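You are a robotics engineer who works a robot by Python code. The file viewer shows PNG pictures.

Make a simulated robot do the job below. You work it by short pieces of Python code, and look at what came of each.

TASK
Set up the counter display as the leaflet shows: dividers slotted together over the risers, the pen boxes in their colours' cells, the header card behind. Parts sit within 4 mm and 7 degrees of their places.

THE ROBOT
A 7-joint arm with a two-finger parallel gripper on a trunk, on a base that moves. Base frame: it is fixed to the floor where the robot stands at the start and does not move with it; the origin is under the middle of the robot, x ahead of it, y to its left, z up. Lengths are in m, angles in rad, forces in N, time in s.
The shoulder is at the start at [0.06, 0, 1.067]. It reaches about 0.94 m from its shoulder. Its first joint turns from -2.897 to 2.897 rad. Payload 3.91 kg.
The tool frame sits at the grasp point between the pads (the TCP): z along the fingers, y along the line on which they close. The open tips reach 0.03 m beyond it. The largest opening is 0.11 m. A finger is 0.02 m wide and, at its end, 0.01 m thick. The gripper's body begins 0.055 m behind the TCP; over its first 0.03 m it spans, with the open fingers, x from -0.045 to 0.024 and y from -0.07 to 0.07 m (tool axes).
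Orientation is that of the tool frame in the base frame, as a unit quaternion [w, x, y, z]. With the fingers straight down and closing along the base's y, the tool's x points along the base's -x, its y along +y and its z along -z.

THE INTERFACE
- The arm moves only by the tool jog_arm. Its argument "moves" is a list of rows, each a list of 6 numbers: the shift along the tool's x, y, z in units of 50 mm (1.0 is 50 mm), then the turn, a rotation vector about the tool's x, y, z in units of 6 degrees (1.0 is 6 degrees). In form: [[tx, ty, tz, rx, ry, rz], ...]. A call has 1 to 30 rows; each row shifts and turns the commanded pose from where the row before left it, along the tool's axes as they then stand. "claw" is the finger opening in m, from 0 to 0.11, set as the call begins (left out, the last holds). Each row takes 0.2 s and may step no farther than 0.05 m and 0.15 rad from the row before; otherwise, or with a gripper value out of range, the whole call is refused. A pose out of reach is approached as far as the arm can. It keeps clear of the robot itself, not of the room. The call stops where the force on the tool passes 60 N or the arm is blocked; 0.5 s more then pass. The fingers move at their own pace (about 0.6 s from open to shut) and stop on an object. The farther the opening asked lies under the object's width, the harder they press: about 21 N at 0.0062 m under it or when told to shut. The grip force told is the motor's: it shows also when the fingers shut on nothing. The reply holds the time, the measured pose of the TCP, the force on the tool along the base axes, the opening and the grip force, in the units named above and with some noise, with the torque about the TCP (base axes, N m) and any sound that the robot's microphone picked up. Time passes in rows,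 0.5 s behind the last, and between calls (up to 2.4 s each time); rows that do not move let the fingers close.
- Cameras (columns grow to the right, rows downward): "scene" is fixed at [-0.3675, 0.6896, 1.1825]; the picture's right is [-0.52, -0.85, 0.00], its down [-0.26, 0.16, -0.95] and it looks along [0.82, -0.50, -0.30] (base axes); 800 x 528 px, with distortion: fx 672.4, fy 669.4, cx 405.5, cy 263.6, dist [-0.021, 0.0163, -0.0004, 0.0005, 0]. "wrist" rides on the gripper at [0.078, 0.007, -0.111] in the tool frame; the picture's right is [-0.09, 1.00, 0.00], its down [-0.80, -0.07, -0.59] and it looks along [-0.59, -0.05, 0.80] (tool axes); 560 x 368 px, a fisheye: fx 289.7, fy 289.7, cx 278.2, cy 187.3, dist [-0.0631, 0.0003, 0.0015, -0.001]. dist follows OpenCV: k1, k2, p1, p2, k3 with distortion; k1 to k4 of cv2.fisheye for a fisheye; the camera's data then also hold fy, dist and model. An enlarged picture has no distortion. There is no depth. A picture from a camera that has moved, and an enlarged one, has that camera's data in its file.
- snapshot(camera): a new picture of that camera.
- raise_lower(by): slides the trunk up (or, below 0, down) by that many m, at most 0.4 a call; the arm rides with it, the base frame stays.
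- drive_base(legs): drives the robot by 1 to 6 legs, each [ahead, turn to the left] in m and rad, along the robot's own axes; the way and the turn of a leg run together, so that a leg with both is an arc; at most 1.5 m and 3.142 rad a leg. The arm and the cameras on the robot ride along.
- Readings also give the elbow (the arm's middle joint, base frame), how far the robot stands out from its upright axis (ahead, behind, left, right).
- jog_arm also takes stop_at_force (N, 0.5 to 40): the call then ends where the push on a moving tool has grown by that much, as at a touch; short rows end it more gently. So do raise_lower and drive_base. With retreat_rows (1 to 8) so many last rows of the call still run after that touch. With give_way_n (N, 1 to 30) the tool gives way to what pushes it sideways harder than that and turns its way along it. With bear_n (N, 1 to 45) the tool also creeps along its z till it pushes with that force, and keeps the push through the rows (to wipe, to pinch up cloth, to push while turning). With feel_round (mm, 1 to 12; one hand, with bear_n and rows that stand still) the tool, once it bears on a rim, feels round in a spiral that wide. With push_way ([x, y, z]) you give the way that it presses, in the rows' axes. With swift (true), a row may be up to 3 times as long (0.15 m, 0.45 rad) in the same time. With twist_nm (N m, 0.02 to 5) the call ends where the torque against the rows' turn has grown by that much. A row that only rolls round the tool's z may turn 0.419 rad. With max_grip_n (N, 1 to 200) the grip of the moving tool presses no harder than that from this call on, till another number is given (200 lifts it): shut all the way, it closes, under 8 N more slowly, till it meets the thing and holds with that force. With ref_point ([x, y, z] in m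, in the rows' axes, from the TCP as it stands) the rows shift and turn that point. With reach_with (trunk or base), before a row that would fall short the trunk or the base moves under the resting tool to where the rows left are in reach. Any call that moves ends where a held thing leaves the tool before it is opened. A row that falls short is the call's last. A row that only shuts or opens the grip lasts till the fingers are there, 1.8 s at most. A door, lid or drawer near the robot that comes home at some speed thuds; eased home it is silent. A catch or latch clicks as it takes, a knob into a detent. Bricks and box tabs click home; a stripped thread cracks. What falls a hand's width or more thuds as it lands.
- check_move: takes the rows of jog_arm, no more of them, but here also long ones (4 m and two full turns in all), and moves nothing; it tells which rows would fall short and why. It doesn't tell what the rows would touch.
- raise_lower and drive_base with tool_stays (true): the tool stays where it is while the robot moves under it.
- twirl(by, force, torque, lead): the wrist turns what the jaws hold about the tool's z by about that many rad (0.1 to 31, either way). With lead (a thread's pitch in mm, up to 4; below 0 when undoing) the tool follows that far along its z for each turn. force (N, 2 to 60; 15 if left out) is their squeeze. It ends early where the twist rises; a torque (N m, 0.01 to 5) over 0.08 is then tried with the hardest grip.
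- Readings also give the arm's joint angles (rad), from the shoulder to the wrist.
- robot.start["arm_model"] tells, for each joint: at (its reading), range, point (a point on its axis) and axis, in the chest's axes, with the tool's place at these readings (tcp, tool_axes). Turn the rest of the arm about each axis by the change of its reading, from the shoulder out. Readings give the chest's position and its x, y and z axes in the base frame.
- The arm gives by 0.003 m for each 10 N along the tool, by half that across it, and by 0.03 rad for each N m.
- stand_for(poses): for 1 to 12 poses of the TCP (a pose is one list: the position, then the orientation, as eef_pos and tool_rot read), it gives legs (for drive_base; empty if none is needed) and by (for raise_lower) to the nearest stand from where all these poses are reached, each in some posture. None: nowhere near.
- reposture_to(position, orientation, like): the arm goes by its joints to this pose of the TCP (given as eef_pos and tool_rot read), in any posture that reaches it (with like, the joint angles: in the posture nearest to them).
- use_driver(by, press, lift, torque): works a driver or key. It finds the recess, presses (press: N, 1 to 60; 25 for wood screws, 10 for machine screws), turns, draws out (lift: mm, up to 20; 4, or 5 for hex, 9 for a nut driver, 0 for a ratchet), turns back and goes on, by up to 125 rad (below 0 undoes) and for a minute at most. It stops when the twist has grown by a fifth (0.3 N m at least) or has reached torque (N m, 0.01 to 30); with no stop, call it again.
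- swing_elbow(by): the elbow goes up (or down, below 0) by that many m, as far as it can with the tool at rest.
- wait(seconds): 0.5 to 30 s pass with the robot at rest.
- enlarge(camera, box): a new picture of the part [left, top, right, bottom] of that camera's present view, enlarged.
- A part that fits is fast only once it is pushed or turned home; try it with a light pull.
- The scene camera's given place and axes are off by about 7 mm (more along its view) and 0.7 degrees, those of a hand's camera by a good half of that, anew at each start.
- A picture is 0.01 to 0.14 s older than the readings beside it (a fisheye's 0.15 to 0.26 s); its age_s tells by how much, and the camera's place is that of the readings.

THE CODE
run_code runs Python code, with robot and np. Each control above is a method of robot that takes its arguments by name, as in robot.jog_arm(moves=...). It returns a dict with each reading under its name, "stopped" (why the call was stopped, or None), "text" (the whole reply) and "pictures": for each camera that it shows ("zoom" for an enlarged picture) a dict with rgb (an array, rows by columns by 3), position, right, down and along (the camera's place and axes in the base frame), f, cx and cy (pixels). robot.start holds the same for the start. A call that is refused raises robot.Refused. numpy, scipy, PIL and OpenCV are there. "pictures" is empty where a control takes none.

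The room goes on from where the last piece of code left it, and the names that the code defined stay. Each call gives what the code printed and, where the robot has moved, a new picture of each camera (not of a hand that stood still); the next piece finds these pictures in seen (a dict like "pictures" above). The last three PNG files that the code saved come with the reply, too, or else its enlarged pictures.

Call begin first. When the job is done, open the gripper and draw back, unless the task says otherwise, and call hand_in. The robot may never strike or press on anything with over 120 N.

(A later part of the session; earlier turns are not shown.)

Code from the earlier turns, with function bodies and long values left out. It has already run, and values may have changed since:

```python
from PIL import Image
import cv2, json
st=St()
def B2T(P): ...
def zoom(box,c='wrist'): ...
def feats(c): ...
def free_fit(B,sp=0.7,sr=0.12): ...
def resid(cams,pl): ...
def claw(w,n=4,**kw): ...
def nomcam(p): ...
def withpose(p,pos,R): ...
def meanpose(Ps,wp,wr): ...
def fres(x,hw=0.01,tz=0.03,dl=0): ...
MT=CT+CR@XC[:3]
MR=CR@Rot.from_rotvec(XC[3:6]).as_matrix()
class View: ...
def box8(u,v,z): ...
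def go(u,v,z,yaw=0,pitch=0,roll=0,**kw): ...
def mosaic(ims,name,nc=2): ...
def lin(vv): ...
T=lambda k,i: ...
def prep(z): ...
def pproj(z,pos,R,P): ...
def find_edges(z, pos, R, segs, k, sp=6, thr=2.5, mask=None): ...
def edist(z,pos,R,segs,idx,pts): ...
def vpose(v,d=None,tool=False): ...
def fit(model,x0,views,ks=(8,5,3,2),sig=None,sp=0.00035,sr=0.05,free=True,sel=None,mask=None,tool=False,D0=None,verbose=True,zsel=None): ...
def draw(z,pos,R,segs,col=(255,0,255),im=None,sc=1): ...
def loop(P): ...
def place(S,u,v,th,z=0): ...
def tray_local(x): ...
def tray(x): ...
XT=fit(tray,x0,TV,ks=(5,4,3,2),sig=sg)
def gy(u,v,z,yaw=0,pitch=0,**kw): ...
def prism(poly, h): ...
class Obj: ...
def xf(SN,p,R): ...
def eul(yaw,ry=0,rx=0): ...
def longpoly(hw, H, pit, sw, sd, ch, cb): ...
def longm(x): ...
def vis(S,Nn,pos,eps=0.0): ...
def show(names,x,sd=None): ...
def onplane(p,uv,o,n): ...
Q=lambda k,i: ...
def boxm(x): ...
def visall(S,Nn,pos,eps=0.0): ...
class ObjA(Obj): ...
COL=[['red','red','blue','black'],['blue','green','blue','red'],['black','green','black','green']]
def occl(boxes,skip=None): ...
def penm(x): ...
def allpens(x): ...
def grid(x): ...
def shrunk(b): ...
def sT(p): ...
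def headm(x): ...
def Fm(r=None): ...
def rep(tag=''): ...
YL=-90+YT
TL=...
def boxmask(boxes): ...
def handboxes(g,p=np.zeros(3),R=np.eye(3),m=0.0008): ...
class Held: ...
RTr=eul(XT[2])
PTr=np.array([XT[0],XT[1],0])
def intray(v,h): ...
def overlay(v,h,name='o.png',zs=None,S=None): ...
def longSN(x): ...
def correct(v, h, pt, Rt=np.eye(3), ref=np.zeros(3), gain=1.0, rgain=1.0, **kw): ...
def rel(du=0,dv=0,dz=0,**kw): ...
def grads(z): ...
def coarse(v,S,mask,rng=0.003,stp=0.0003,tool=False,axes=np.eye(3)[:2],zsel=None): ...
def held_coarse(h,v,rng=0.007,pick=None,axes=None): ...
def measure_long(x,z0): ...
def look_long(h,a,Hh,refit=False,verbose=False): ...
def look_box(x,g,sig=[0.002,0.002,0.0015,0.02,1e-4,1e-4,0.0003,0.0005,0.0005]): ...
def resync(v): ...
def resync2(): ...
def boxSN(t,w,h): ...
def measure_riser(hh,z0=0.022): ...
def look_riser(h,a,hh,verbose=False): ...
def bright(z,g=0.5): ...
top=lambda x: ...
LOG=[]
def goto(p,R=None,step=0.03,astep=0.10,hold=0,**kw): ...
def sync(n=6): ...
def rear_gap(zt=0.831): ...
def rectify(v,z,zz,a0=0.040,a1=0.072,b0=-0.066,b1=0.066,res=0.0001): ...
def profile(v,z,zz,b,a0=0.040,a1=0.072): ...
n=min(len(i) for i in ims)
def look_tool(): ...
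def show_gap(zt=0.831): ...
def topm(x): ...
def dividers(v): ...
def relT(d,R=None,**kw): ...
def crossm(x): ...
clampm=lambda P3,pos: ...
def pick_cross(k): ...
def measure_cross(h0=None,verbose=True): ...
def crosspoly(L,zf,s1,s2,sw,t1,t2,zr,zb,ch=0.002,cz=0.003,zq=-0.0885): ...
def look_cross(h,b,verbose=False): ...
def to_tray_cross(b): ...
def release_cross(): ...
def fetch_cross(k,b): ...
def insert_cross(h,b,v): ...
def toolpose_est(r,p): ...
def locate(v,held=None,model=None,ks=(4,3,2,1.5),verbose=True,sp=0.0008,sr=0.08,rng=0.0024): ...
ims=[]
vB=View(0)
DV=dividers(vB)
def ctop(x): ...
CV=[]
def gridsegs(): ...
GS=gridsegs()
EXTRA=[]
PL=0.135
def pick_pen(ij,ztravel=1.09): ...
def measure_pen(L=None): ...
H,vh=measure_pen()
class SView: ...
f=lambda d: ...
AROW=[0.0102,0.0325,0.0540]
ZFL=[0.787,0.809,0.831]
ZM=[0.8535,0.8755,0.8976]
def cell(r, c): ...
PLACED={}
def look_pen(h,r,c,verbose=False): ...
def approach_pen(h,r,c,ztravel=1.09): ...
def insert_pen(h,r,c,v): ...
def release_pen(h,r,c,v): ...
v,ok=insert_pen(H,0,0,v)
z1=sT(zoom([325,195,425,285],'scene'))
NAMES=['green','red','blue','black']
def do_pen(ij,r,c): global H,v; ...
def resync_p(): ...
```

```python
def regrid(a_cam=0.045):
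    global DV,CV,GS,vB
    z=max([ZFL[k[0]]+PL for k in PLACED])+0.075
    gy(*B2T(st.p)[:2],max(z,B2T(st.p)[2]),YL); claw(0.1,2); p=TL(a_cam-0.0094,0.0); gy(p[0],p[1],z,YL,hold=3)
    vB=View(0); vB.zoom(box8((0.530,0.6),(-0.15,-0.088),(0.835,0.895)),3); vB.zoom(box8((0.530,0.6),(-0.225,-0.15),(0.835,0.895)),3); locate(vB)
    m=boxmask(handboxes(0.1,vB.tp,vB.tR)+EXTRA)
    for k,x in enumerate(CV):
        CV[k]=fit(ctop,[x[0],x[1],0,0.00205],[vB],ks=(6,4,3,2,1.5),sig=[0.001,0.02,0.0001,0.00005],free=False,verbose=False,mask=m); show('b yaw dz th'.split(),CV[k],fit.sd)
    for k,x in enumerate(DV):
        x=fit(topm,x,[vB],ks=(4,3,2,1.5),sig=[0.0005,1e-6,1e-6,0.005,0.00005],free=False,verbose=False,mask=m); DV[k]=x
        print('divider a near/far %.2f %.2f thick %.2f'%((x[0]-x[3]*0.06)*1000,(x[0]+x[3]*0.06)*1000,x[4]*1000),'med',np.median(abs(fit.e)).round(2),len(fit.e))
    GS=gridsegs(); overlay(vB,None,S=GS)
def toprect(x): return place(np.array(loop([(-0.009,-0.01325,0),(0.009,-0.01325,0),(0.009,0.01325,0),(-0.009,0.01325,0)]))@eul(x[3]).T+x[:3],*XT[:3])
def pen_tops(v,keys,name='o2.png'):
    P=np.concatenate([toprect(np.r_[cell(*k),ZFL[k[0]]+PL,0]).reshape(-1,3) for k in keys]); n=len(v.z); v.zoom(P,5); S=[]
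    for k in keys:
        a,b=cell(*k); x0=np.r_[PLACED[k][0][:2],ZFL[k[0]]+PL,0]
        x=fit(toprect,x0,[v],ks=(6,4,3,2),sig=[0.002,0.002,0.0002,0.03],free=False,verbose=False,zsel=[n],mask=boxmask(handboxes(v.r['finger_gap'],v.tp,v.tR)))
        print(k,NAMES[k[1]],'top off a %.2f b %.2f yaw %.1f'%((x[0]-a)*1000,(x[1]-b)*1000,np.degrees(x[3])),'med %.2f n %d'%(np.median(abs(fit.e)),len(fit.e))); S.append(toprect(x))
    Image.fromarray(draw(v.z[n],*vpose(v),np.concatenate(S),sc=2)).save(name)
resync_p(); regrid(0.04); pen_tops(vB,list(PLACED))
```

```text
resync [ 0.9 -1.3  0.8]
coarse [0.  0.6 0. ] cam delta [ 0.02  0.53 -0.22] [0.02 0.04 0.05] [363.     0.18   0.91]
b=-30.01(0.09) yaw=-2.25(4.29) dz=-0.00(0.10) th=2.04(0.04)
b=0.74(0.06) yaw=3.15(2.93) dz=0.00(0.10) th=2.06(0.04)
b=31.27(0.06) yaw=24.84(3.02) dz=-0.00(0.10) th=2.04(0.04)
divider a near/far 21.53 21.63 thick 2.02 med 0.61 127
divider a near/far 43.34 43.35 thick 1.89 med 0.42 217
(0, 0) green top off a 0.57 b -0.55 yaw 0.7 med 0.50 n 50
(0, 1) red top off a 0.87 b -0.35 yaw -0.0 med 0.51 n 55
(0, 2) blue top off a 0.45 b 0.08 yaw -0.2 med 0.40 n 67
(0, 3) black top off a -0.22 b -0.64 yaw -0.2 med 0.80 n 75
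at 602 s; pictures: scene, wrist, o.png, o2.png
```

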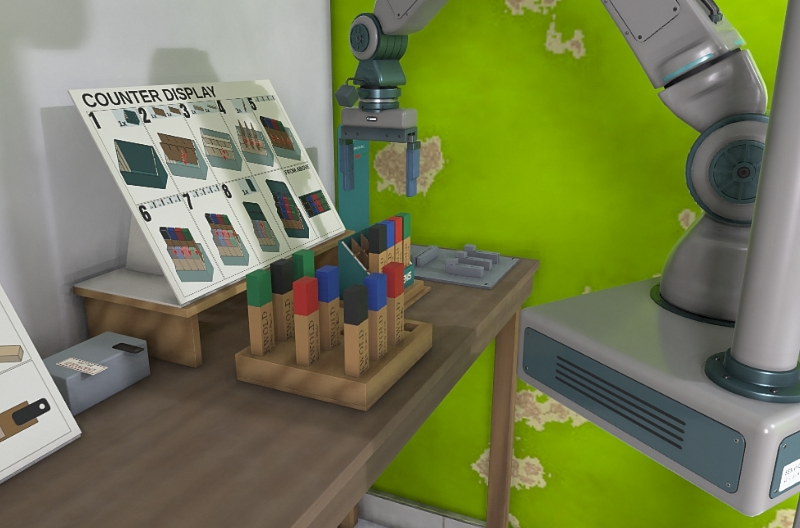

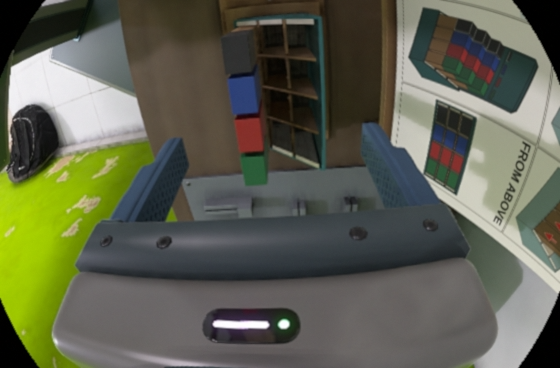

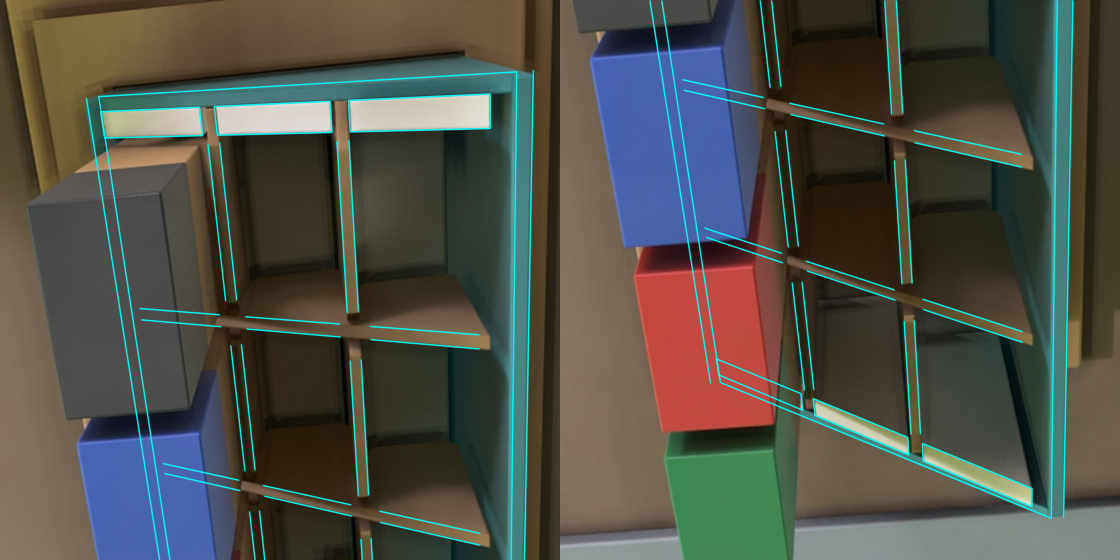

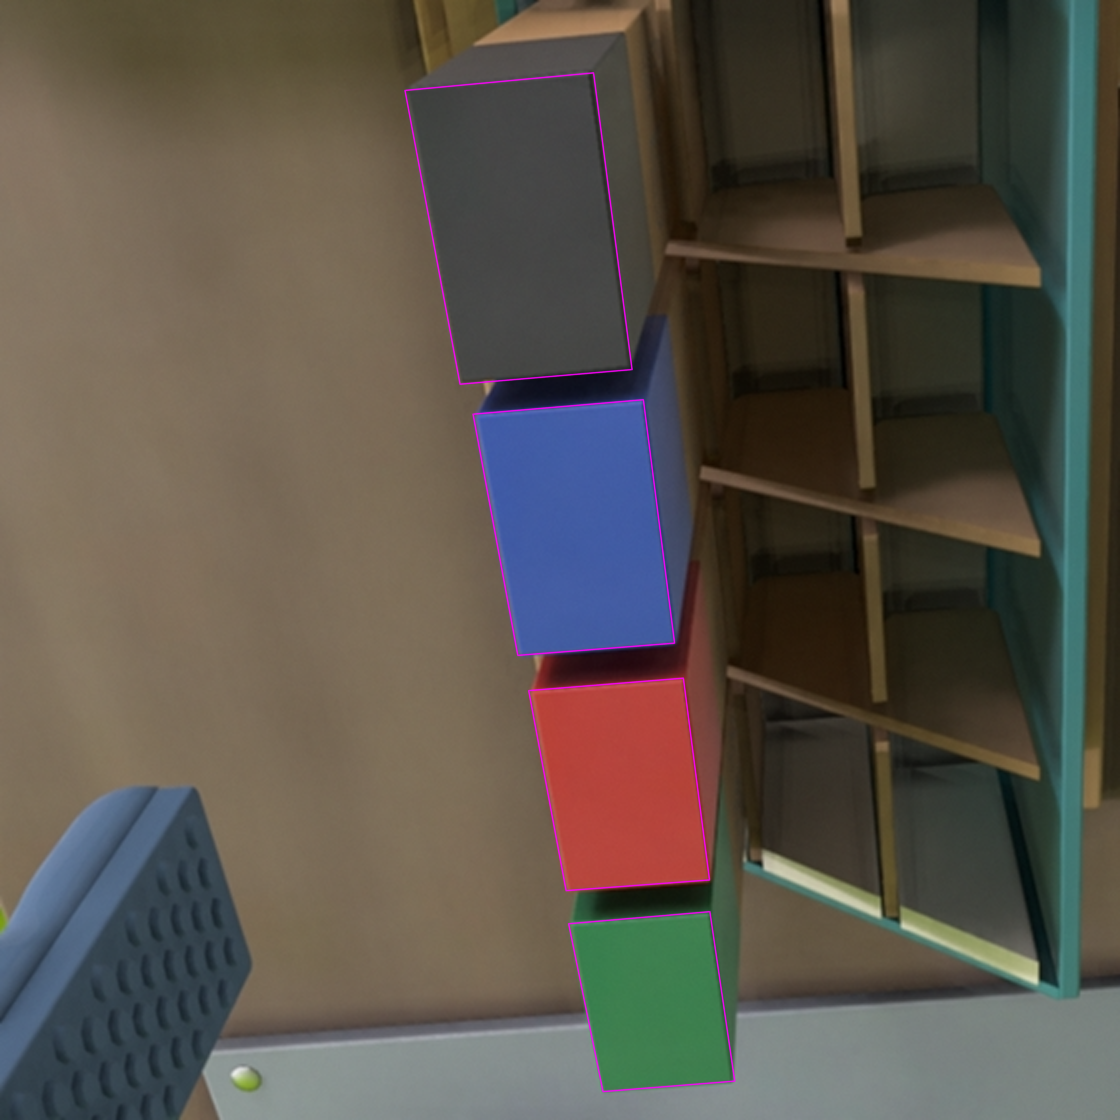

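```python
AROW[1]=0.03245
if do_pen((2,1),1,0):
    resync_p(); do_pen((0,1),1,1)
```

```text
pen (2, 1) off [ 0.52  0.85 -0.41] yaw 0.33 med 0.14 n 208 tool-pen [-1.8  -2.39 52.19]
cap colour [ 58. 116.  76.] green
shut cmd [0.5752 0.0506 0.9342] meas [0.5759 0.0506 0.9345] F [-0.2  -0.26  0.41] Tq [ 0.01  0.04 -0.01] gap 0.0166 gf 20.8 stop None []
lifted cmd [0.5752 0.0506 1.115 ] meas [0.5732 0.0506 1.1143] F [-0.3   0.2  -0.21] Tq [0.02 0.01 0.01] gap 0.0166 gf 20.9 stop None []
held p [-1.34 -0.12 14.55] bottom [ -0.18  -1.59 149.54] rot [0.49 0.63 0.02] sd [0.09 0.16 0.3 ] [0.05 0.06 0.24] med 0.20 n 135
foot err a -2.88 b -0.82 z 930.0 | top err -1.86 -1.16 rot [ 0.14  0.43 -0.19] F [-0.14 -0.3  -0.61] q [773.     0.33   0.9 ] d [0.3 0.2 1.4]
foot err a -0.10 b 0.77 z 927.5 | top err -0.22 -0.04 rot [ 0.34 -0.05 -0.21] F [ 0.39  0.23 -0.23] q [748.     0.41   0.78] d [0.4 0.8 0.4]
foot err a 0.55 b -0.28 z 926.4 | top err 0.36 -1.09 rot [ 0.34 -0.08 -0.18] F [-0.3  -0.26 -0.12] q [749.     0.44   0.81] d [ 0.8  0.4 -0.8]
foot err a 0.83 b 0.04 z 881.8 | top err 0.70 -0.74 rot [ 0.33 -0.06 -0.2 ] F [ 0.01 -0.1  -0.25] q [696.     0.43   0.83] d [ 1.  -0.3 -0.1]
foot err a 0.13 b -0.37 z 881.7 | top err 0.02 -1.24 rot [ 0.37 -0.05 -0.18] F [-0.16 -0.04 -0.49] q [700.     0.41   0.81] d [0.4 0.7 0. ]
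foot err a 0.23 b -0.59 z 862.7 | top err 0.00 -1.42 rot [ 0.35 -0.1  -0.17] F [ 0.05 -0.24 -0.09] q [684.     0.41   0.83] d [ 0.1 -0.4  0.7]
foot err a 0.53 b -0.15 z 847.5 | top err 0.46 -1.01 rot [ 0.36 -0.03 -0.13] F [-0.42 -0.23 -0.11] q [712.     0.35   0.81] d [-0.   0.5 -0.4]
coarse [ 0.9 -0.6 -0. ] cam delta [ 0.79 -0.54 -0.  ] [-0.01 -0.05  0.01] [646.     0.61   0.7 ]
foot err a 0.73 b 0.10 z 813.8 | top err 0.62 -0.85 rot [ 0.4  -0.05 -0.17] F [-0.26  0.12 -0.13] q [646.     0.61   0.7 ] d [ 0.8 -0.5 -0. ]
STOPPED: stopped in row 8: the force on the tool changed by as much as was aske
foot err a 0.78 b -0.66 z 809.3 | top err 0.75 -1.42 rot [ 0.32 -0.01 -0.16] F [-0.17 -0.61  0.7 ] q [671.     0.48   0.74] d [0.2 0.2 0.9]
seated True
open cmd [ 0.5653 -0.2007  0.9563] meas [ 0.5648 -0.2027  0.9579] F [0.09 0.13 0.33] Tq [ 0.01 -0.06  0.01] gap 0.0259 gf 0.0 stop None []
resync [-1.8 -2.1  2.3]
pen (0, 1) off [ 0.33 -1.29 -0.48] yaw 0.52 med 0.34 n 170 tool-pen [ 2.24  2.02 51.56]
cap colour [129.  51.  42.] red
shut cmd [0.435  0.0454 0.9349] meas [0.4378 0.0471 0.9338] F [ 0.24 -0.11  0.34] Tq [-0.03 -0.01 -0.02] gap 0.0169 gf 21.4 stop None []
lifted cmd [0.435  0.0454 1.115 ] meas [0.4365 0.0457 1.1126] F [-0.2   0.22  0.28] Tq [0.01 0.   0.01] gap 0.0169 gf 21.1 stop None []
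held p [ 0.43 -0.17 14.6 ] bottom [  1.98  -0.72 149.59] rot [ 0.66  0.23 -0.01] sd [0.08 0.15 0.27] [0.05 0.05 0.17] med 0.13 n 142
foot err a 0.95 b 2.65 z 951.1 | top err 0.48 1.44 rot [ 0.52 -0.2  -0.3 ] F [-0.3   0.19 -0.36] q [832.     0.43   0.7 ] d [ 0.7 -0.4 -0.2]
foot err a -0.90 b 0.34 z 948.4 | top err -0.29 -0.40 rot [0.32 0.26 0.22] F [ 0.01 -0.43 -0.16] q [866.     0.44   0.71] d [0.6 0.1 0.4]
foot err a -0.63 b 0.62 z 946.9 | top err 0.05 -0.08 rot [0.3  0.29 0.19] F [-0.62  0.28 -0.14] q [865.     0.42   0.71] d [ 0.1 -0.2 -0.3]
foot err a -0.53 b 0.20 z 882.1 | top err 0.10 -0.56 rot [0.32 0.27 0.18] F [-0.08  0.17 -0.38] q [802.     0.44   0.71] d [0.4 0.2 0.1]
foot err a -0.50 b 0.14 z 882.3 | top err 0.11 -0.59 rot [0.31 0.26 0.18] F [-0.09  0.06 -0.51] q [802.     0.45   0.7 ] d [0.5 0.2 0.2]
foot err a 0.09 b -0.72 z 880.8 | top err 0.65 -1.48 rot [0.32 0.24 0.15] F [ 0.3  -0.25 -0.12] q [777.     0.54   0.7 ] d [0.4 0.8 0.2]
foot err a -0.24 b 0.43 z 880.9 | top err 0.45 -0.18 rot [0.26 0.29 0.15] F [-0.1   0.16 -0.43] q [800.     0.43   0.72] d [ 0.8  0.4 -0.5]
foot err a 0.02 b -0.19 z 863.9 | top err 0.66 -1.02 rot [0.35 0.27 0.18] F [-0.14 -0.14 -0.11] q [766.     0.48   0.73] d [ 0.1  0.4 -0.6]
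foot err a 0.32 b 0.11 z 847.5 | top err 0.96 -0.69 rot [0.34 0.27 0.19] F [-0.21  0.15 -0.18] q [693.     0.51   0.74] d [-0.1 -0.8 -0.2]
foot err a 0.24 b -0.44 z 813.4 | top err 0.89 -1.23 rot [0.34 0.27 0.17] F [ 0.07  0.05 -0.09] q [693.     0.45   0.73] d [ 0.7  0.2 -0.4]
STOPPED: stopped in row 10: the force on the tool changed by as much as was ask
foot err a 0.55 b -0.55 z 808.2 | top err 1.21 -1.25 rot [0.3  0.28 0.19] F [0.   0.72 2.  ] q [687.     0.44   0.71] d [ 0.2 -0.6 -0.5]
seated True
open cmd [ 0.5651 -0.1731  0.957 ] meas [ 0.5668 -0.1716  0.9584] F [ 0.05 -0.03  0.1 ] Tq [-0.04 -0.01 -0.01] gap 0.0257 gf 0.0 stop None []
at 678 s; pictures: scene, wrist, o.png, o2.png
```

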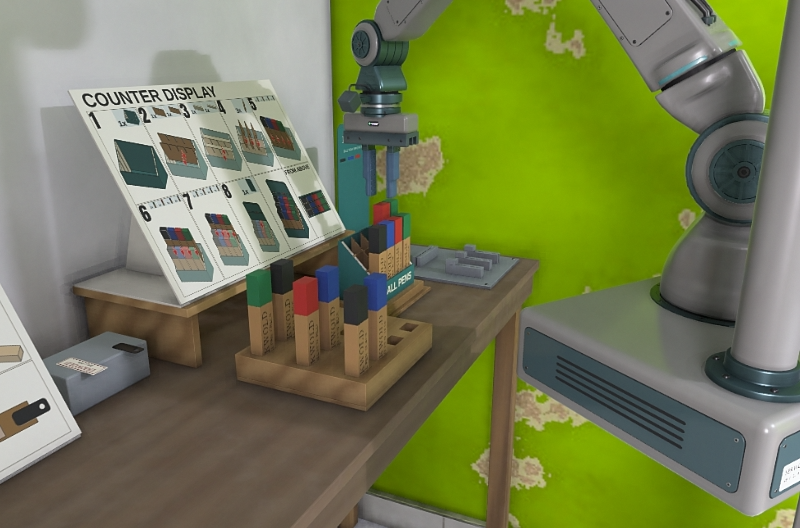

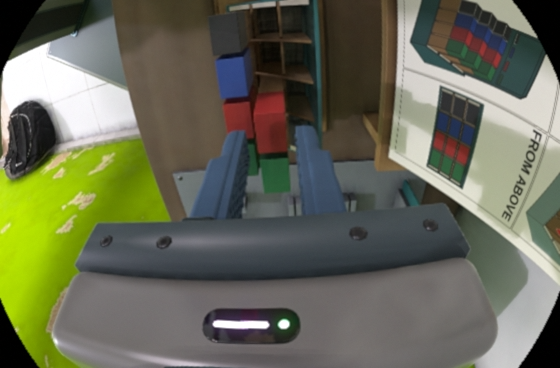

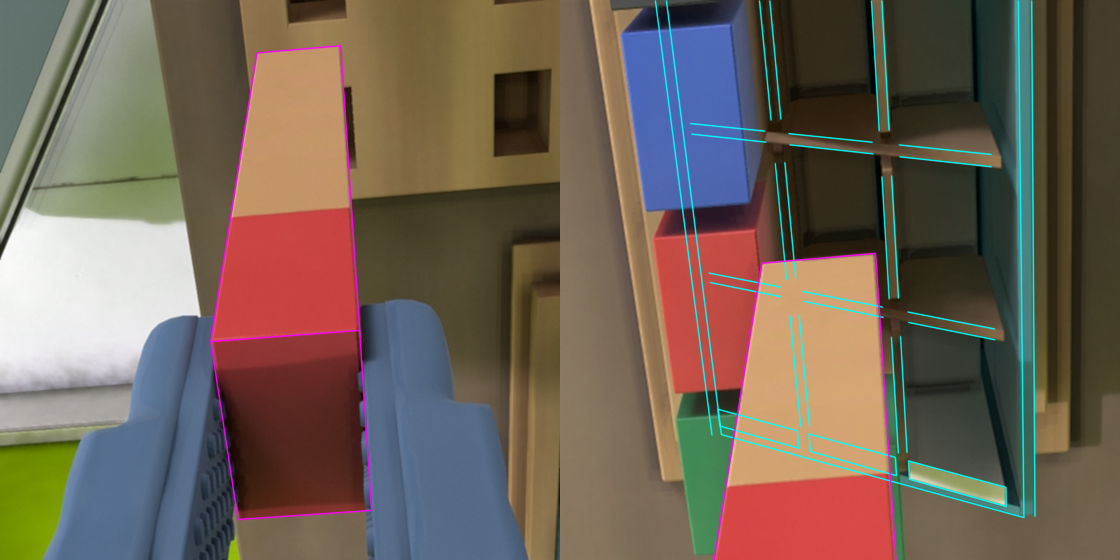

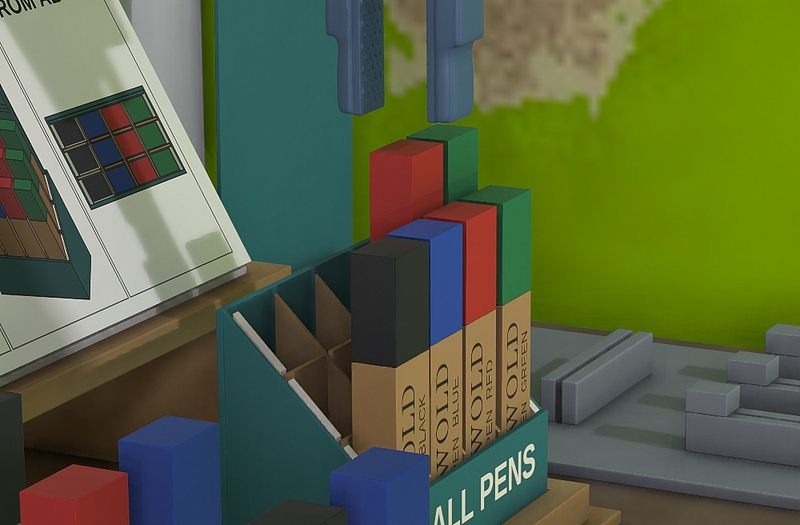

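```python
resync_p()
if do_pen((1,2),1,2):
    resync_p(); do_pen((2,2),1,3)
```

```text
resync [1.  0.1 0.6]
pen (1, 2) off [-0.21 -0.02 -0.35] yaw 0.63 med 0.21 n 171 tool-pen [-0.4  -0.4  52.92]
cap colour [ 50.  70. 120.] blue
shut cmd [0.5054 0.0983 0.9334] meas [0.506  0.0986 0.9348] F [0.03 0.12 0.04] Tq [ 0.01 -0.04  0.  ] gap 0.0166 gf 21.3 stop None []
lifted cmd [0.5054 0.0983 1.115 ] meas [0.5065 0.0983 1.1149] F [-0.13 -0.12  0.21] Tq [0.01 0.02 0.  ] gap 0.0166 gf 20.8 stop None []
held p [-1.08 -0.14 14.8 ] bottom [ -0.38  -0.19 149.8 ] rot [ 0.3   0.02 -0.13] sd [0.09 0.17 0.29] [0.06 0.06 0.18] med 0.20 n 138
foot err a -1.14 b 0.38 z 951.3 | top err -0.67 -0.26 rot [0.27 0.2  0.09] F [ 0.21 -0.32 -0.25] q [730.     0.44   0.71] d [-0.1  1.  -0.7]
foot err a -0.49 b -0.50 z 949.0 | top err -0.07 -1.02 rot [0.22 0.18 0.06] F [ 0.12  0.35 -0.42] q [721.     0.4    0.74] d [ 1.  -0.3 -0.1]
foot err a 1.23 b -0.19 z 880.5 | top err 0.24 -0.19 rot [-0.   -0.42  0.07] F [ 0.01  0.16 -0.73] q [600.     0.45   0.76] d [ 0.9 -0.  -0.3]
foot err a 0.51 b -0.59 z 879.3 | top err -0.44 -0.55 rot [-0.02 -0.4   0.05] F [-0.34 -0.11 -0.04] q [597.     0.46   0.8 ] d [-0.2 -0.4 -0.8]
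foot err a 0.33 b -0.59 z 879.6 | top err -0.66 -0.75 rot [ 0.06 -0.42  0.1 ] F [-0.42 -0.08 -0.41] q [597.     0.44   0.79] d [ 0.  -0.4 -0.5]
foot err a 0.05 b 0.57 z 879.4 | top err -0.84 0.58 rot [-0.   -0.38  0.06] F [ 0.21  0.19 -0.17] q [630.     0.42   0.81] d [ 0.7 -0.1  0.2]
foot err a 0.54 b -0.33 z 878.1 | top err -0.47 -0.24 rot [-0.04 -0.43  0.04] F [ 0.13 -0.1  -0.23] q [599.     0.46   0.76] d [ 0.6  0.2 -0.4]
foot err a 0.09 b -0.52 z 863.9 | top err -0.95 -0.51 rot [-0.01 -0.44  0.07] F [-0.12  0.01 -0.39] q [640.     0.5    0.76] d [ 0.7  0.4 -0.4]
foot err a 0.58 b -0.32 z 848.2 | top err -0.40 -0.33 rot [ 0.   -0.42  0.09] F [ 0.07  0.14 -0.18] q [571.     0.5    0.78] d [-0.1 -0.2 -0.3]
foot err a 0.50 b 0.39 z 813.0 | top err -0.52 0.40 rot [-0.   -0.43  0.11] F [ 0.07 -0.12 -0.15] q [524.     0.5    0.75] d [0.1 0.1 0.3]
STOPPED: stopped in row 8: the force on the tool changed by as much as was aske
foot err a 0.72 b -0.56 z 808.8 | top err -0.15 -0.52 rot [-0.02 -0.37  0.11] F [-0.45 -0.66  1.2 ] q [544.     0.53   0.77] d [ 0.2 -0.  -0.1]
seated True
open cmd [ 0.5633 -0.139   0.959 ] meas [ 0.5647 -0.1395  0.9588] F [ 0.09 -0.04  0.08] Tq [ 0.    0.02 -0.01] gap 0.0256 gf 0.0 stop None []
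resync [ 0.8 -0.7 -0.3]
pen (2, 2) off [ 0.57  1.24 -0.4 ] yaw 0.43 med 0.21 n 204 tool-pen [-1.35 -0.59 51.86]
cap colour [63. 64. 63.] black
shut cmd [0.5745 0.0989 0.9345] meas [0.5745 0.0999 0.9341] F [0.1  0.14 0.13] Tq [ 0.   -0.01 -0.01] gap 0.0166 gf 20.5 stop None []
lifted cmd [0.5745 0.0989 1.115 ] meas [0.5765 0.0992 1.1133] F [-0.26 -0.02  0.36] Tq [-0.02  0.03 -0.01] gap 0.0166 gf 21.0 stop None []
held p [-1.75 -0.19 14.34] bottom [ -1.09  -1.06 149.33] rot [0.28 0.37 0.  ] sd [0.09 0.18 0.29] [0.06 0.07 0.24] med 0.20 n 137
foot err a -1.76 b -0.39 z 950.9 | top err -0.91 -1.06 rot [0.28 0.36 0.18] F [ 0.07  0.16 -0.61] q [628.     0.43   0.73] d [1.2 0.3 0.3]
foot err a -0.83 b 0.27 z 948.3 | top err 0.08 -0.46 rot [0.31 0.38 0.17] F [ 0.11 -0.33 -0.13] q [619.     0.41   0.73] d [ 0.4  0.2 -0.2]
foot err a 0.52 b 0.96 z 947.2 | top err 1.43 0.19 rot [0.33 0.38 0.21] F [-0.09  0.18 -0.12] q [593.     0.46   0.75] d [ 0.2  0.2 -0.8]
foot err a -0.46 b 0.07 z 946.3 | top err 0.13 0.18 rot [-0.05  0.25  0.08] F [ 0.15 -0.04 -0.5 ] q [625.     0.5    0.74] d [0.6 0.9 0.3]
foot err a 1.39 b -0.93 z 883.0 | top err 1.95 -0.57 rot [-0.15  0.24  0.16] F [-0.02 -0.1  -0.33] q [399.     0.37   0.77] d [-0.5 -0.5 -0.7]
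foot err a 0.19 b -0.43 z 881.7 | top err 0.70 -0.13 rot [-0.12  0.22  0.2 ] F [-0.22 -0.09  0.17] q [440.     0.38   0.78] d [0.3 0.  0.1]
foot err a 0.45 b -1.24 z 862.7 | top err 1.01 -1.05 rot [-0.08  0.24  0.21] F [ 0.03  0.04 -0.3 ] q [415.     0.39   0.74] d [-0.   0.2 -1.2]
foot err a 0.09 b -0.61 z 847.8 | top err 0.63 -0.32 rot [-0.12  0.23  0.19] F [ 0.13  0.05 -0.29] q [409.     0.33   0.75] d [ 0.4 -0.1 -0.6]
foot err a -0.14 b -0.43 z 813.1 | top err 0.41 0.03 rot [-0.19  0.23  0.14] F [-0.08  0.04 -0.46] q [309.     0.41   0.7 ] d [ 0.2 -0.1 -0.5]
STOPPED: stopped in row 9: the force on the tool changed by as much as was aske
foot err a 0.06 b -0.27 z 808.1 | top err 0.56 0.18 rot [-0.19  0.21  0.18] F [ 0.33 -0.22  1.4 ] q [298.     0.47   0.7 ] d [-0.3 -0.  -0.8]
seated True
open cmd [ 0.5644 -0.1082  0.9581] meas [ 0.5654 -0.1081  0.9582] F [ 0.07 -0.23  0.21] Tq [0.02 0.02 0.02] gap 0.0257 gf 0.1 stop None []
at 755 s; pictures: scene, wrist, o.png, o2.png
```

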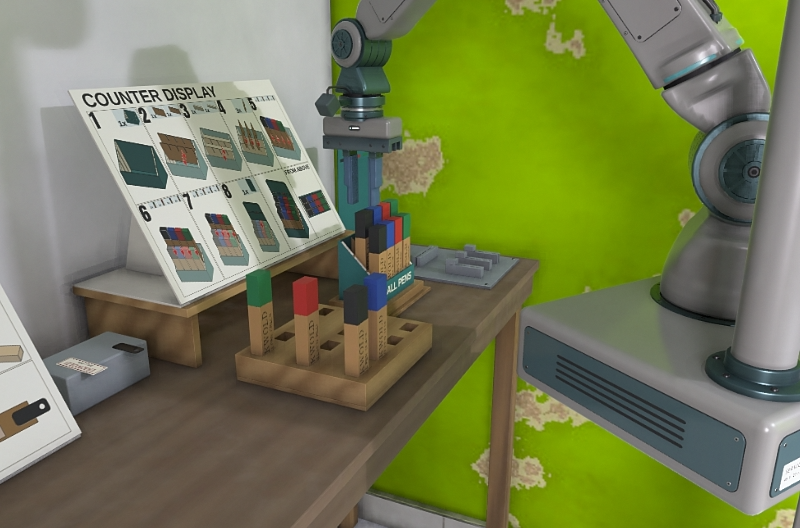

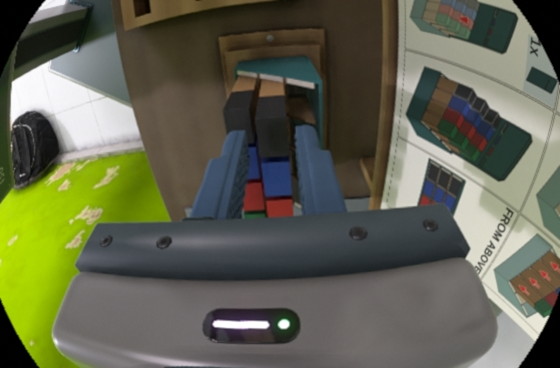

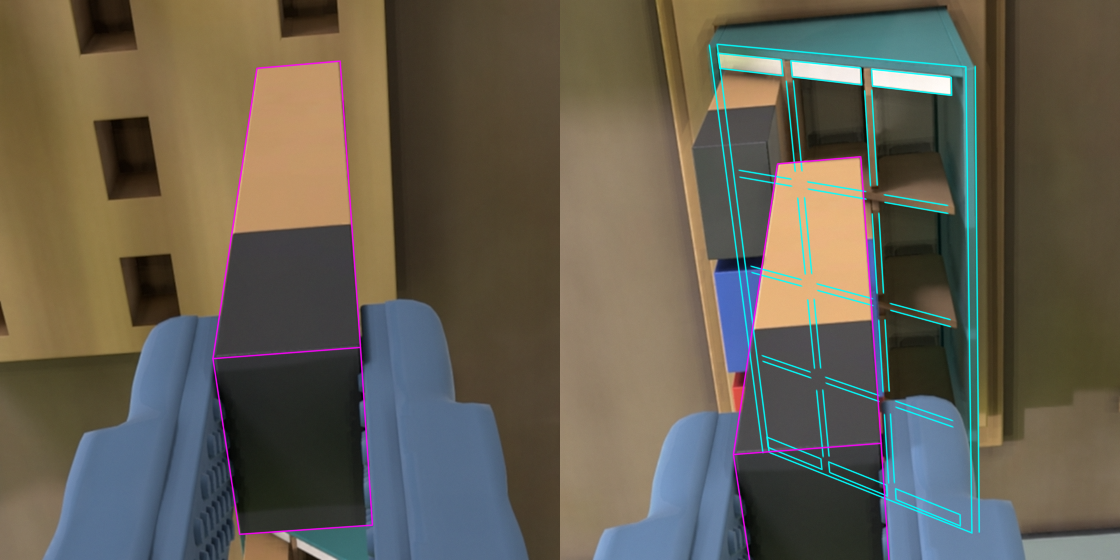

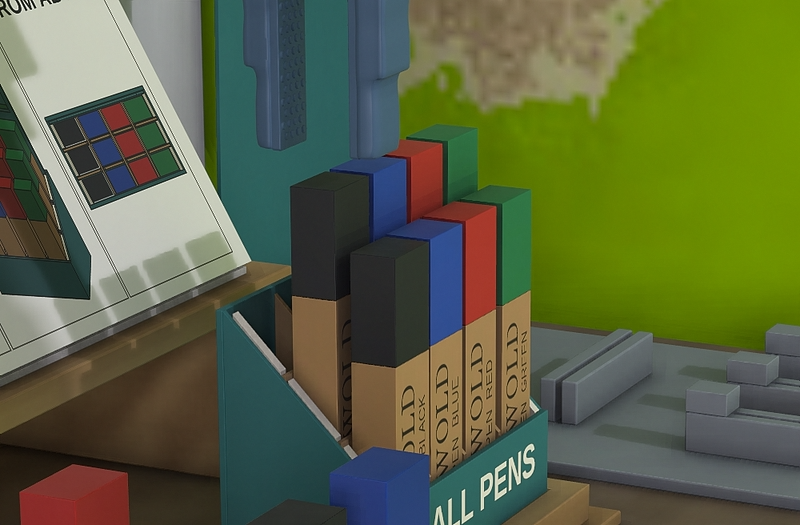

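```python
resync_p(); regrid(0.060); pen_tops(vB,[k for k in PLACED if k[0]==1])
v=vB; v.zoom(box8((0.575,0.598),(-0.22,-0.17),(0.83,0.835)),4); v.zoom(box8((0.575,0.598),(-0.145,-0.095),(0.83,0.835)),4); ims=[]
for j,(b0,b1) in ((-1,(0.01,0.06)),(-2,(-0.06,-0.01))):
    im=rectify(v,bright(v.z[j],0.45),0.831,b0=b0,b1=b1,res=0.00008).copy()
    for a in (44,46,62,64,66,68):
        X=int((a-40)/0.08); cv2.line(im,(X,0),(X,40),(255,255,0),1); cv2.putText(im,str(a),(X-10,55),0,0.45,(255,255,0),1)
    ims.append(im)
n=min(len(i) for i in ims); mosaic([i[:n] for i in ims],'o3.png')
```

```text
resync [-0.2 -1.6 -1.6]
coarse [ 0.6 -0.3 -0. ] cam delta [ 0.36 -0.4  -0.41] [-0.01 -0.01  0.06] [278.     0.28   0.82]
b=-29.97(0.30) yaw=-2.34(12.48) dz=-0.00(0.10) th=2.04(0.05)
b=0.83(0.19) yaw=-0.54(8.17) dz=-0.00(0.10) th=2.05(0.04)
b=31.20(0.24) yaw=19.84(10.94) dz=-0.00(0.10) th=2.04(0.05)
Traceback (most recent call last):
  File "code90", line 2, in <module>
    resync_p(); regrid(0.060); pen_tops(vB,[k for k in PLACED if k[0]==1])
                ~~~~~~^^^^^^^
  File "code87", line 11, in regrid
    x=fit(topm,x,[vB],ks=(4,3,2,1.5),sig=[0.0005,1e-6,1e-6,0.005,0.00005],free=False,verbose=False,mask=m); DV[k]=x
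  File "code21", line 65, in fit
    s=least_squares(f,x,x_scale=0.001,max_nfev=15,diff_step=None); x=s.x
  File "code21", line 61, in f
    e=np.concatenate(o); c=0.25*k/1.5; e=np.sign(e)*c*np.sqrt(np.log1p((e/c)**2))
ValueError: need at least one array to concatenate
at 759 s; pictures: scene, wrist, 1330_zoom.png, 1331_zoom.png
```

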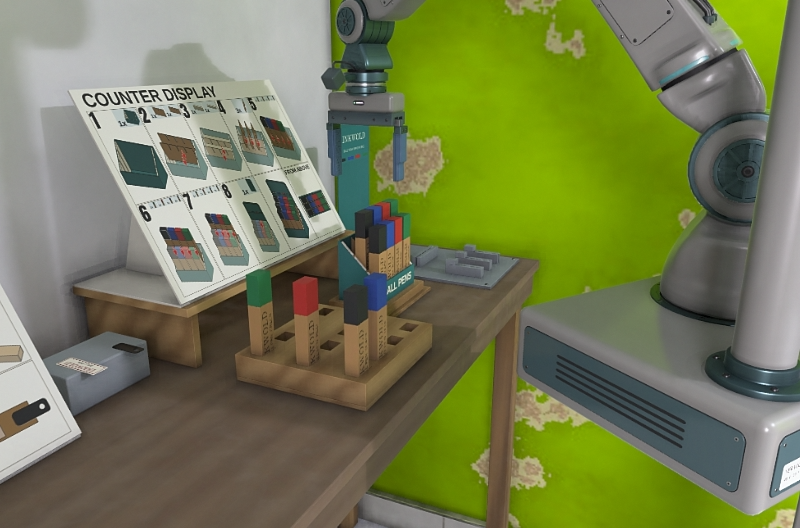

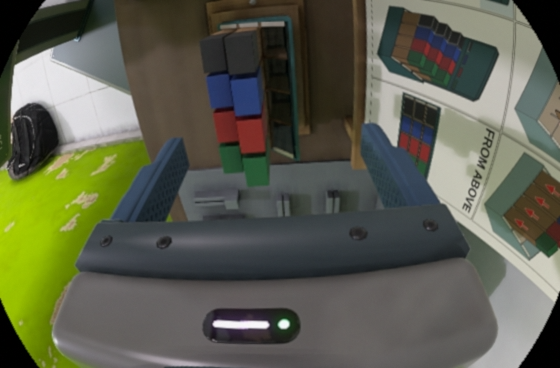

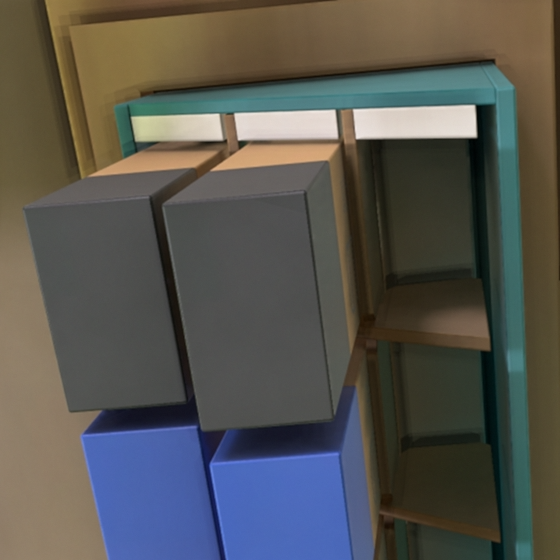

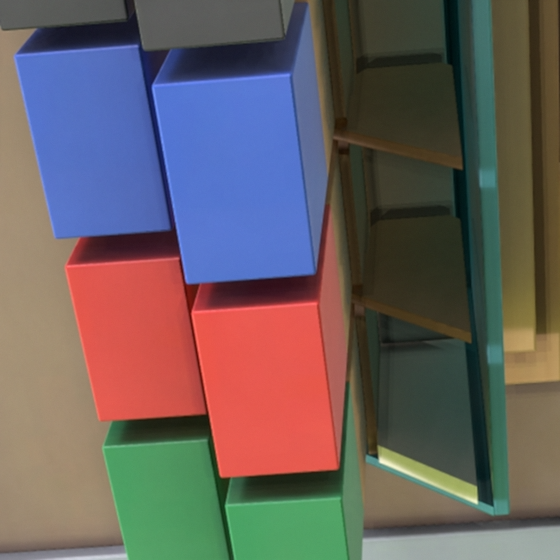

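```python
m=boxmask(handboxes(0.1,vB.tp,vB.tR)+EXTRA)
x=fit(topm,DV[1],[vB],ks=(4,3,2,1.5),sig=[0.0005,1e-6,1e-6,0.005,0.00005],free=False,verbose=False,mask=m); DV[1]=x
print('divider a near/far %.2f %.2f thick %.2f'%((x[0]-x[3]*0.06)*1000,(x[0]+x[3]*0.06)*1000,x[4]*1000),'med',np.median(abs(fit.e)).round(2),len(fit.e))
GS=gridsegs()
pen_tops(vB,[k for k in PLACED if k[0]==1])
v=vB; v.zoom(box8((0.575,0.598),(-0.22,-0.17),(0.83,0.835)),4); v.zoom(box8((0.575,0.598),(-0.145,-0.095),(0.83,0.835)),4); ims=[]
for j,(b0,b1) in ((-1,(0.01,0.06)),(-2,(-0.06,-0.01))):
    im=rectify(v,bright(v.z[j],0.45),0.831,b0=b0,b1=b1,res=0.00008).copy()
    for a in (44,46,62,64,66,68):
        X=int((a-40)/0.08); cv2.line(im,(X,0),(X,40),(255,255,0),1); cv2.putText(im,str(a),(X-10,55),0,0.45,(255,255,0),1)
    ims.append(im)
n=min(len(i) for i in ims); mosaic([i[:n] for i in ims],'o3.png')
```

```text
divider a near/far 42.74 43.77 thick 1.88 med 0.63 109
(1, 0) green top off a 1.25 b -0.50 yaw 0.3 med 0.33 n 50
(1, 1) red top off a 1.05 b -0.21 yaw -0.5 med 0.41 n 55
(1, 2) blue top off a 0.89 b -0.25 yaw -0.1 med 0.60 n 67
(1, 3) black top off a 0.73 b 0.05 yaw 0.2 med 0.16 n 77
at 759 s; pictures: o2.png, o3.png
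```

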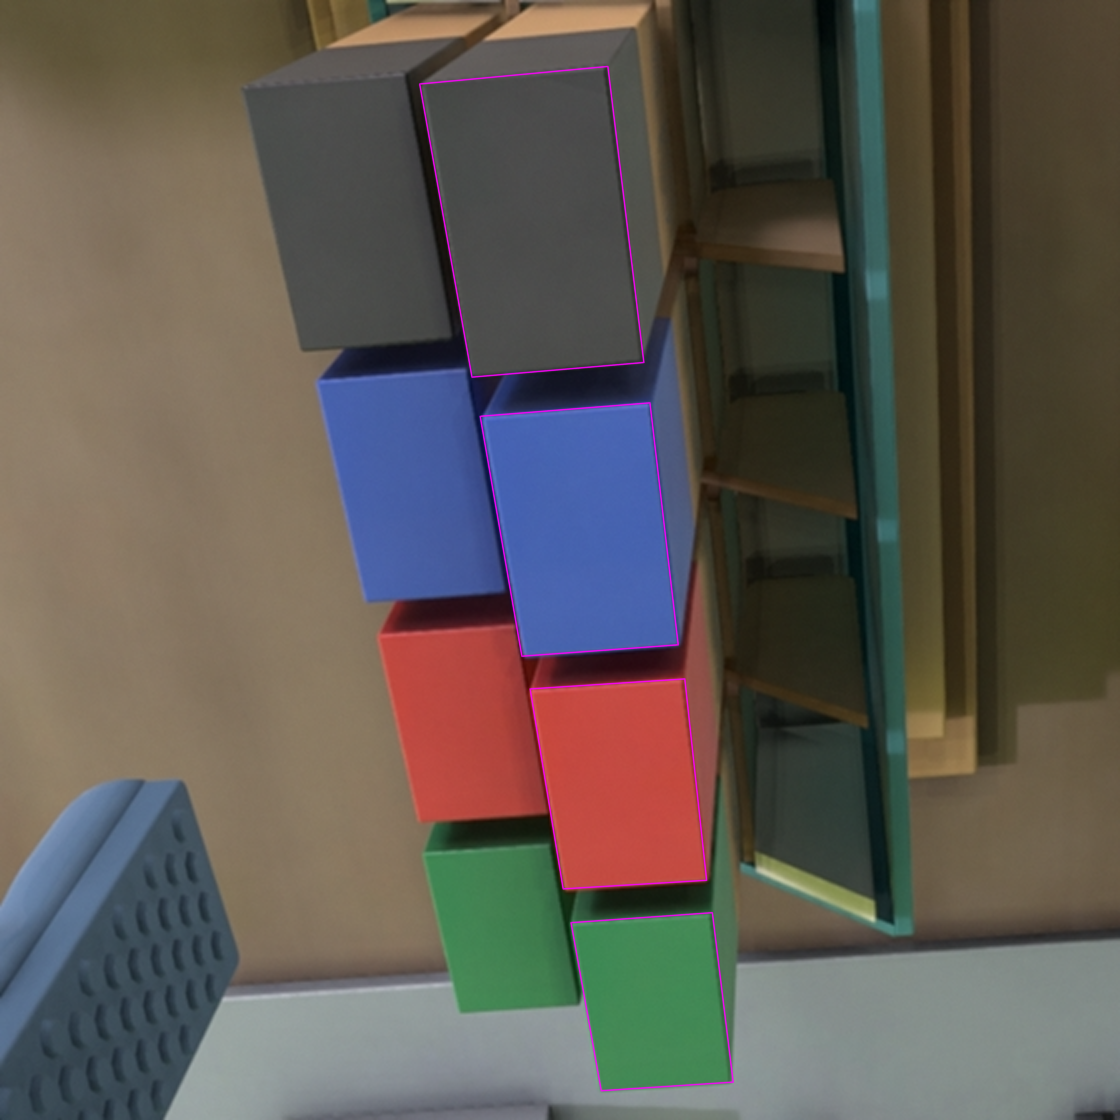

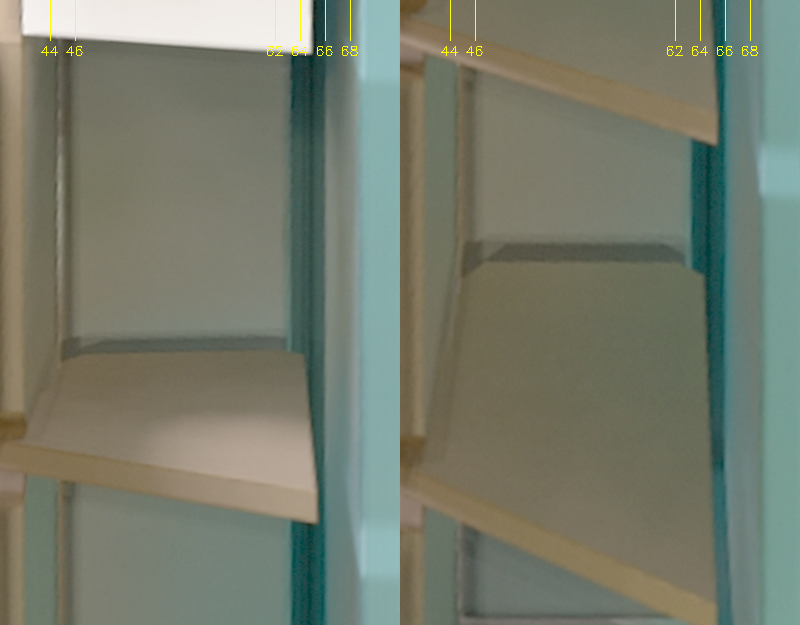

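```python
DV[1][0]=0.04345; DV[1][3]=0; AROW[2]=0.0540
GS=np.concatenate([tray(XT),topm(DV[1])]+[ctop(x)[4:] for x in CV])
if do_pen((2,3),2,0):
    resync_p(); do_pen((1,3),2,1)
```

```text
pen (2, 3) off [0.2  1.04 0.12] yaw 0.39 med 0.17 n 212 tool-pen [-0.07  0.84 52.72]
cap colour [ 59. 113.  74.] green
shut cmd [0.5729 0.1476 0.9331] meas [0.5741 0.1488 0.9331] F [-0.05  0.13  0.01] Tq [ 0.02 -0.   -0.03] gap 0.0169 gf 20.7 stop None []
lifted cmd [0.5729 0.1476 1.135 ] meas [0.5723 0.1488 1.1353] F [ 0.07 -0.11  0.03] Tq [-0.    0.05 -0.02] gap 0.0165 gf 20.5 stop None []
held p [-0.92 -0.04 13.95] bottom [ -0.33  -0.45 148.95] rot [ 0.25  0.17 -0.17] sd [0.11 0.16 0.28] [0.06 0.07 0.19] med 0.20 n 137
foot err a 0.49 b 0.69 z 952.7 | top err 0.87 0.33 rot [0.15 0.16 0.06] F [ 0.16 -0.24 -0.64] q [346.     0.57   0.61] d [ 0.2 -0.1  0.2]
foot err a -0.42 b 0.21 z 950.3 | top err -0.09 -0.23 rot [ 0.19  0.14 -0.02] F [-0.22  0.32 -0.44] q [345.     0.58   0.67] d [ 0.7  0.3 -0.5]
foot err a -0.12 b 0.48 z 903.7 | top err 0.27 0.04 rot [ 0.19  0.17 -0.06] F [-0.1  -0.14 -0.36] q [334.     0.47   0.71] d [ 0.6  0.1 -0.1]
foot err a -0.02 b 0.57 z 903.7 | top err 0.37 0.13 rot [ 0.19  0.17 -0.06] F [ 0.13 -0.13  0.26] q [333.     0.49   0.69] d [ 0.7  0.2 -0.2]
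foot err a 0.61 b -0.29 z 902.4 | top err 1.01 -0.66 rot [0.16 0.17 0.03] F [-0.32 -0.12 -0.25] q [313.     0.49   0.73] d [0.5 0.4 0.3]
foot err a -0.23 b -0.66 z 902.0 | top err 0.32 -1.12 rot [ 0.19  0.23 -0.05] F [ 0.22 -0.02 -0.2 ] q [326.     0.47   0.73] d [-0.4  0.   0.6]
foot err a -0.39 b 0.40 z 901.8 | top err 0.04 0.13 rot [ 0.12  0.18 -0.01] F [-0.36 -0.24 -0.08] q [325.     0.52   0.66] d [ 0.1 -0.1  0.4]
foot err a -0.69 b 0.17 z 885.8 | top err -0.27 -0.27 rot [ 0.18  0.18 -0.03] F [-0.05 -0.05 -0.19] q [309.     0.47   0.69] d [0.2 0.1 0.1]
foot err a -0.55 b 0.31 z 869.9 | top err -0.08 -0.03 rot [0.14 0.2  0.07] F [-0.1   0.46 -0.42] q [296.     0.27   0.79] d [-0.4 -0.  -0.1]
foot err a 0.17 b 0.46 z 834.3 | top err 0.66 0.06 rot [ 0.17  0.21 -0.07] F [0.35 0.23 0.22] q [273.     0.42   0.78] d [ 0.7  0.1 -0.2]
STOPPED: stopped in row 7: the force on the tool changed by as much as was aske
foot err a -0.66 b 0.26 z 831.4 | top err -0.36 -0.08 rot [0.14 0.13 0.03] F [0.56 0.11 1.2 ] q [298.     0.24   0.8 ] d [ 1.  -0.6 -0.9]
seated True
open cmd [ 0.5862 -0.2028  0.9806] meas [ 0.5847 -0.2014  0.9823] F [-0.18  0.07  0.27] Tq [-0.02  0.03  0.01] gap 0.0258 gf 0.1 stop None []
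resync [-0.2  1.3 -1.7]
pen (1, 3) off [-1.04  0.79 -0.31] yaw 0.55 med 0.16 n 211 tool-pen [-0.97 -0.16 52.93]
cap colour [117.  44.  38.] red
shut cmd [0.5057 0.1482 0.9334] meas [0.5053 0.1484 0.9334] F [-0.22  0.16  0.25] Tq [ 0.02 -0.    0.  ] gap 0.0168 gf 20.4 stop None []
lifted cmd [0.5057 0.1482 1.135 ] meas [0.5049 0.1476 1.1351] F [-0.32 -0.06  0.47] Tq [ 0.02 -0.01  0.01] gap 0.0166 gf 21.3 stop None []
held p [-0.27 -0.16 14.44] bottom [  0.44  -0.22 149.44] rot [ 0.3   0.03 -0.08] sd [0.08 0.17 0.31] [0.06 0.05 0.18] med 0.19 n 136
foot err a -0.99 b 1.39 z 974.9 | top err -0.85 0.81 rot [0.25 0.06 0.12] F [ 0.1   0.32 -0.5 ] q [458.     0.37   0.78] d [ 0.9  0.3 -0.6]
foot err a -0.04 b -0.22 z 971.4 | top err -0.10 -0.65 rot [ 0.18 -0.02  0.13] F [ 0.43  0.1  -0.18] q [446.     0.48   0.78] d [ 0.1 -0.5 -0.7]
foot err a 0.19 b -0.27 z 903.4 | top err 0.26 -0.80 rot [0.22 0.03 0.11] F [-0.29 -0.26 -0.34] q [433.     0.44   0.78] d [ 1.1 -0.1 -0.6]
foot err a 0.22 b -0.49 z 885.2 | top err 0.34 -1.07 rot [0.25 0.05 0.13] F [-0.01  0.2  -0.44] q [410.     0.41   0.78] d [-0.3 -0.1  0.2]
foot err a 0.25 b -0.57 z 869.5 | top err 0.47 -1.17 rot [0.26 0.1  0.11] F [ 0.26  0.38 -0.21] q [411.     0.43   0.77] d [ 0.7  0.1 -1.5]
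foot err a -0.21 b -1.14 z 835.1 | top err 0.07 -1.83 rot [0.29 0.12 0.13] F [-0.2  -0.14 -0.56] q [380.     0.42   0.79] d [ 0.2 -0.1 -0.6]
STOPPED: stopped in row 9: the force on the tool changed by as much as was aske
foot err a 0.52 b -0.36 z 830.3 | top err 0.60 -0.98 rot [0.26 0.04 0.1 ] F [-0.67  0.09  1.1 ] q [389.     0.44   0.82] d [ 0.9 -0.1  0. ]
seated True
open cmd [ 0.5865 -0.1707  0.9791] meas [ 0.5857 -0.1723  0.9801] F [-0.18 -0.18  0.17] Tq [ 0.01  0.04 -0.02] gap 0.0257 gf 0.0 stop None []
at 834 s; pictures: scene, wrist, o.png, o2.png
```

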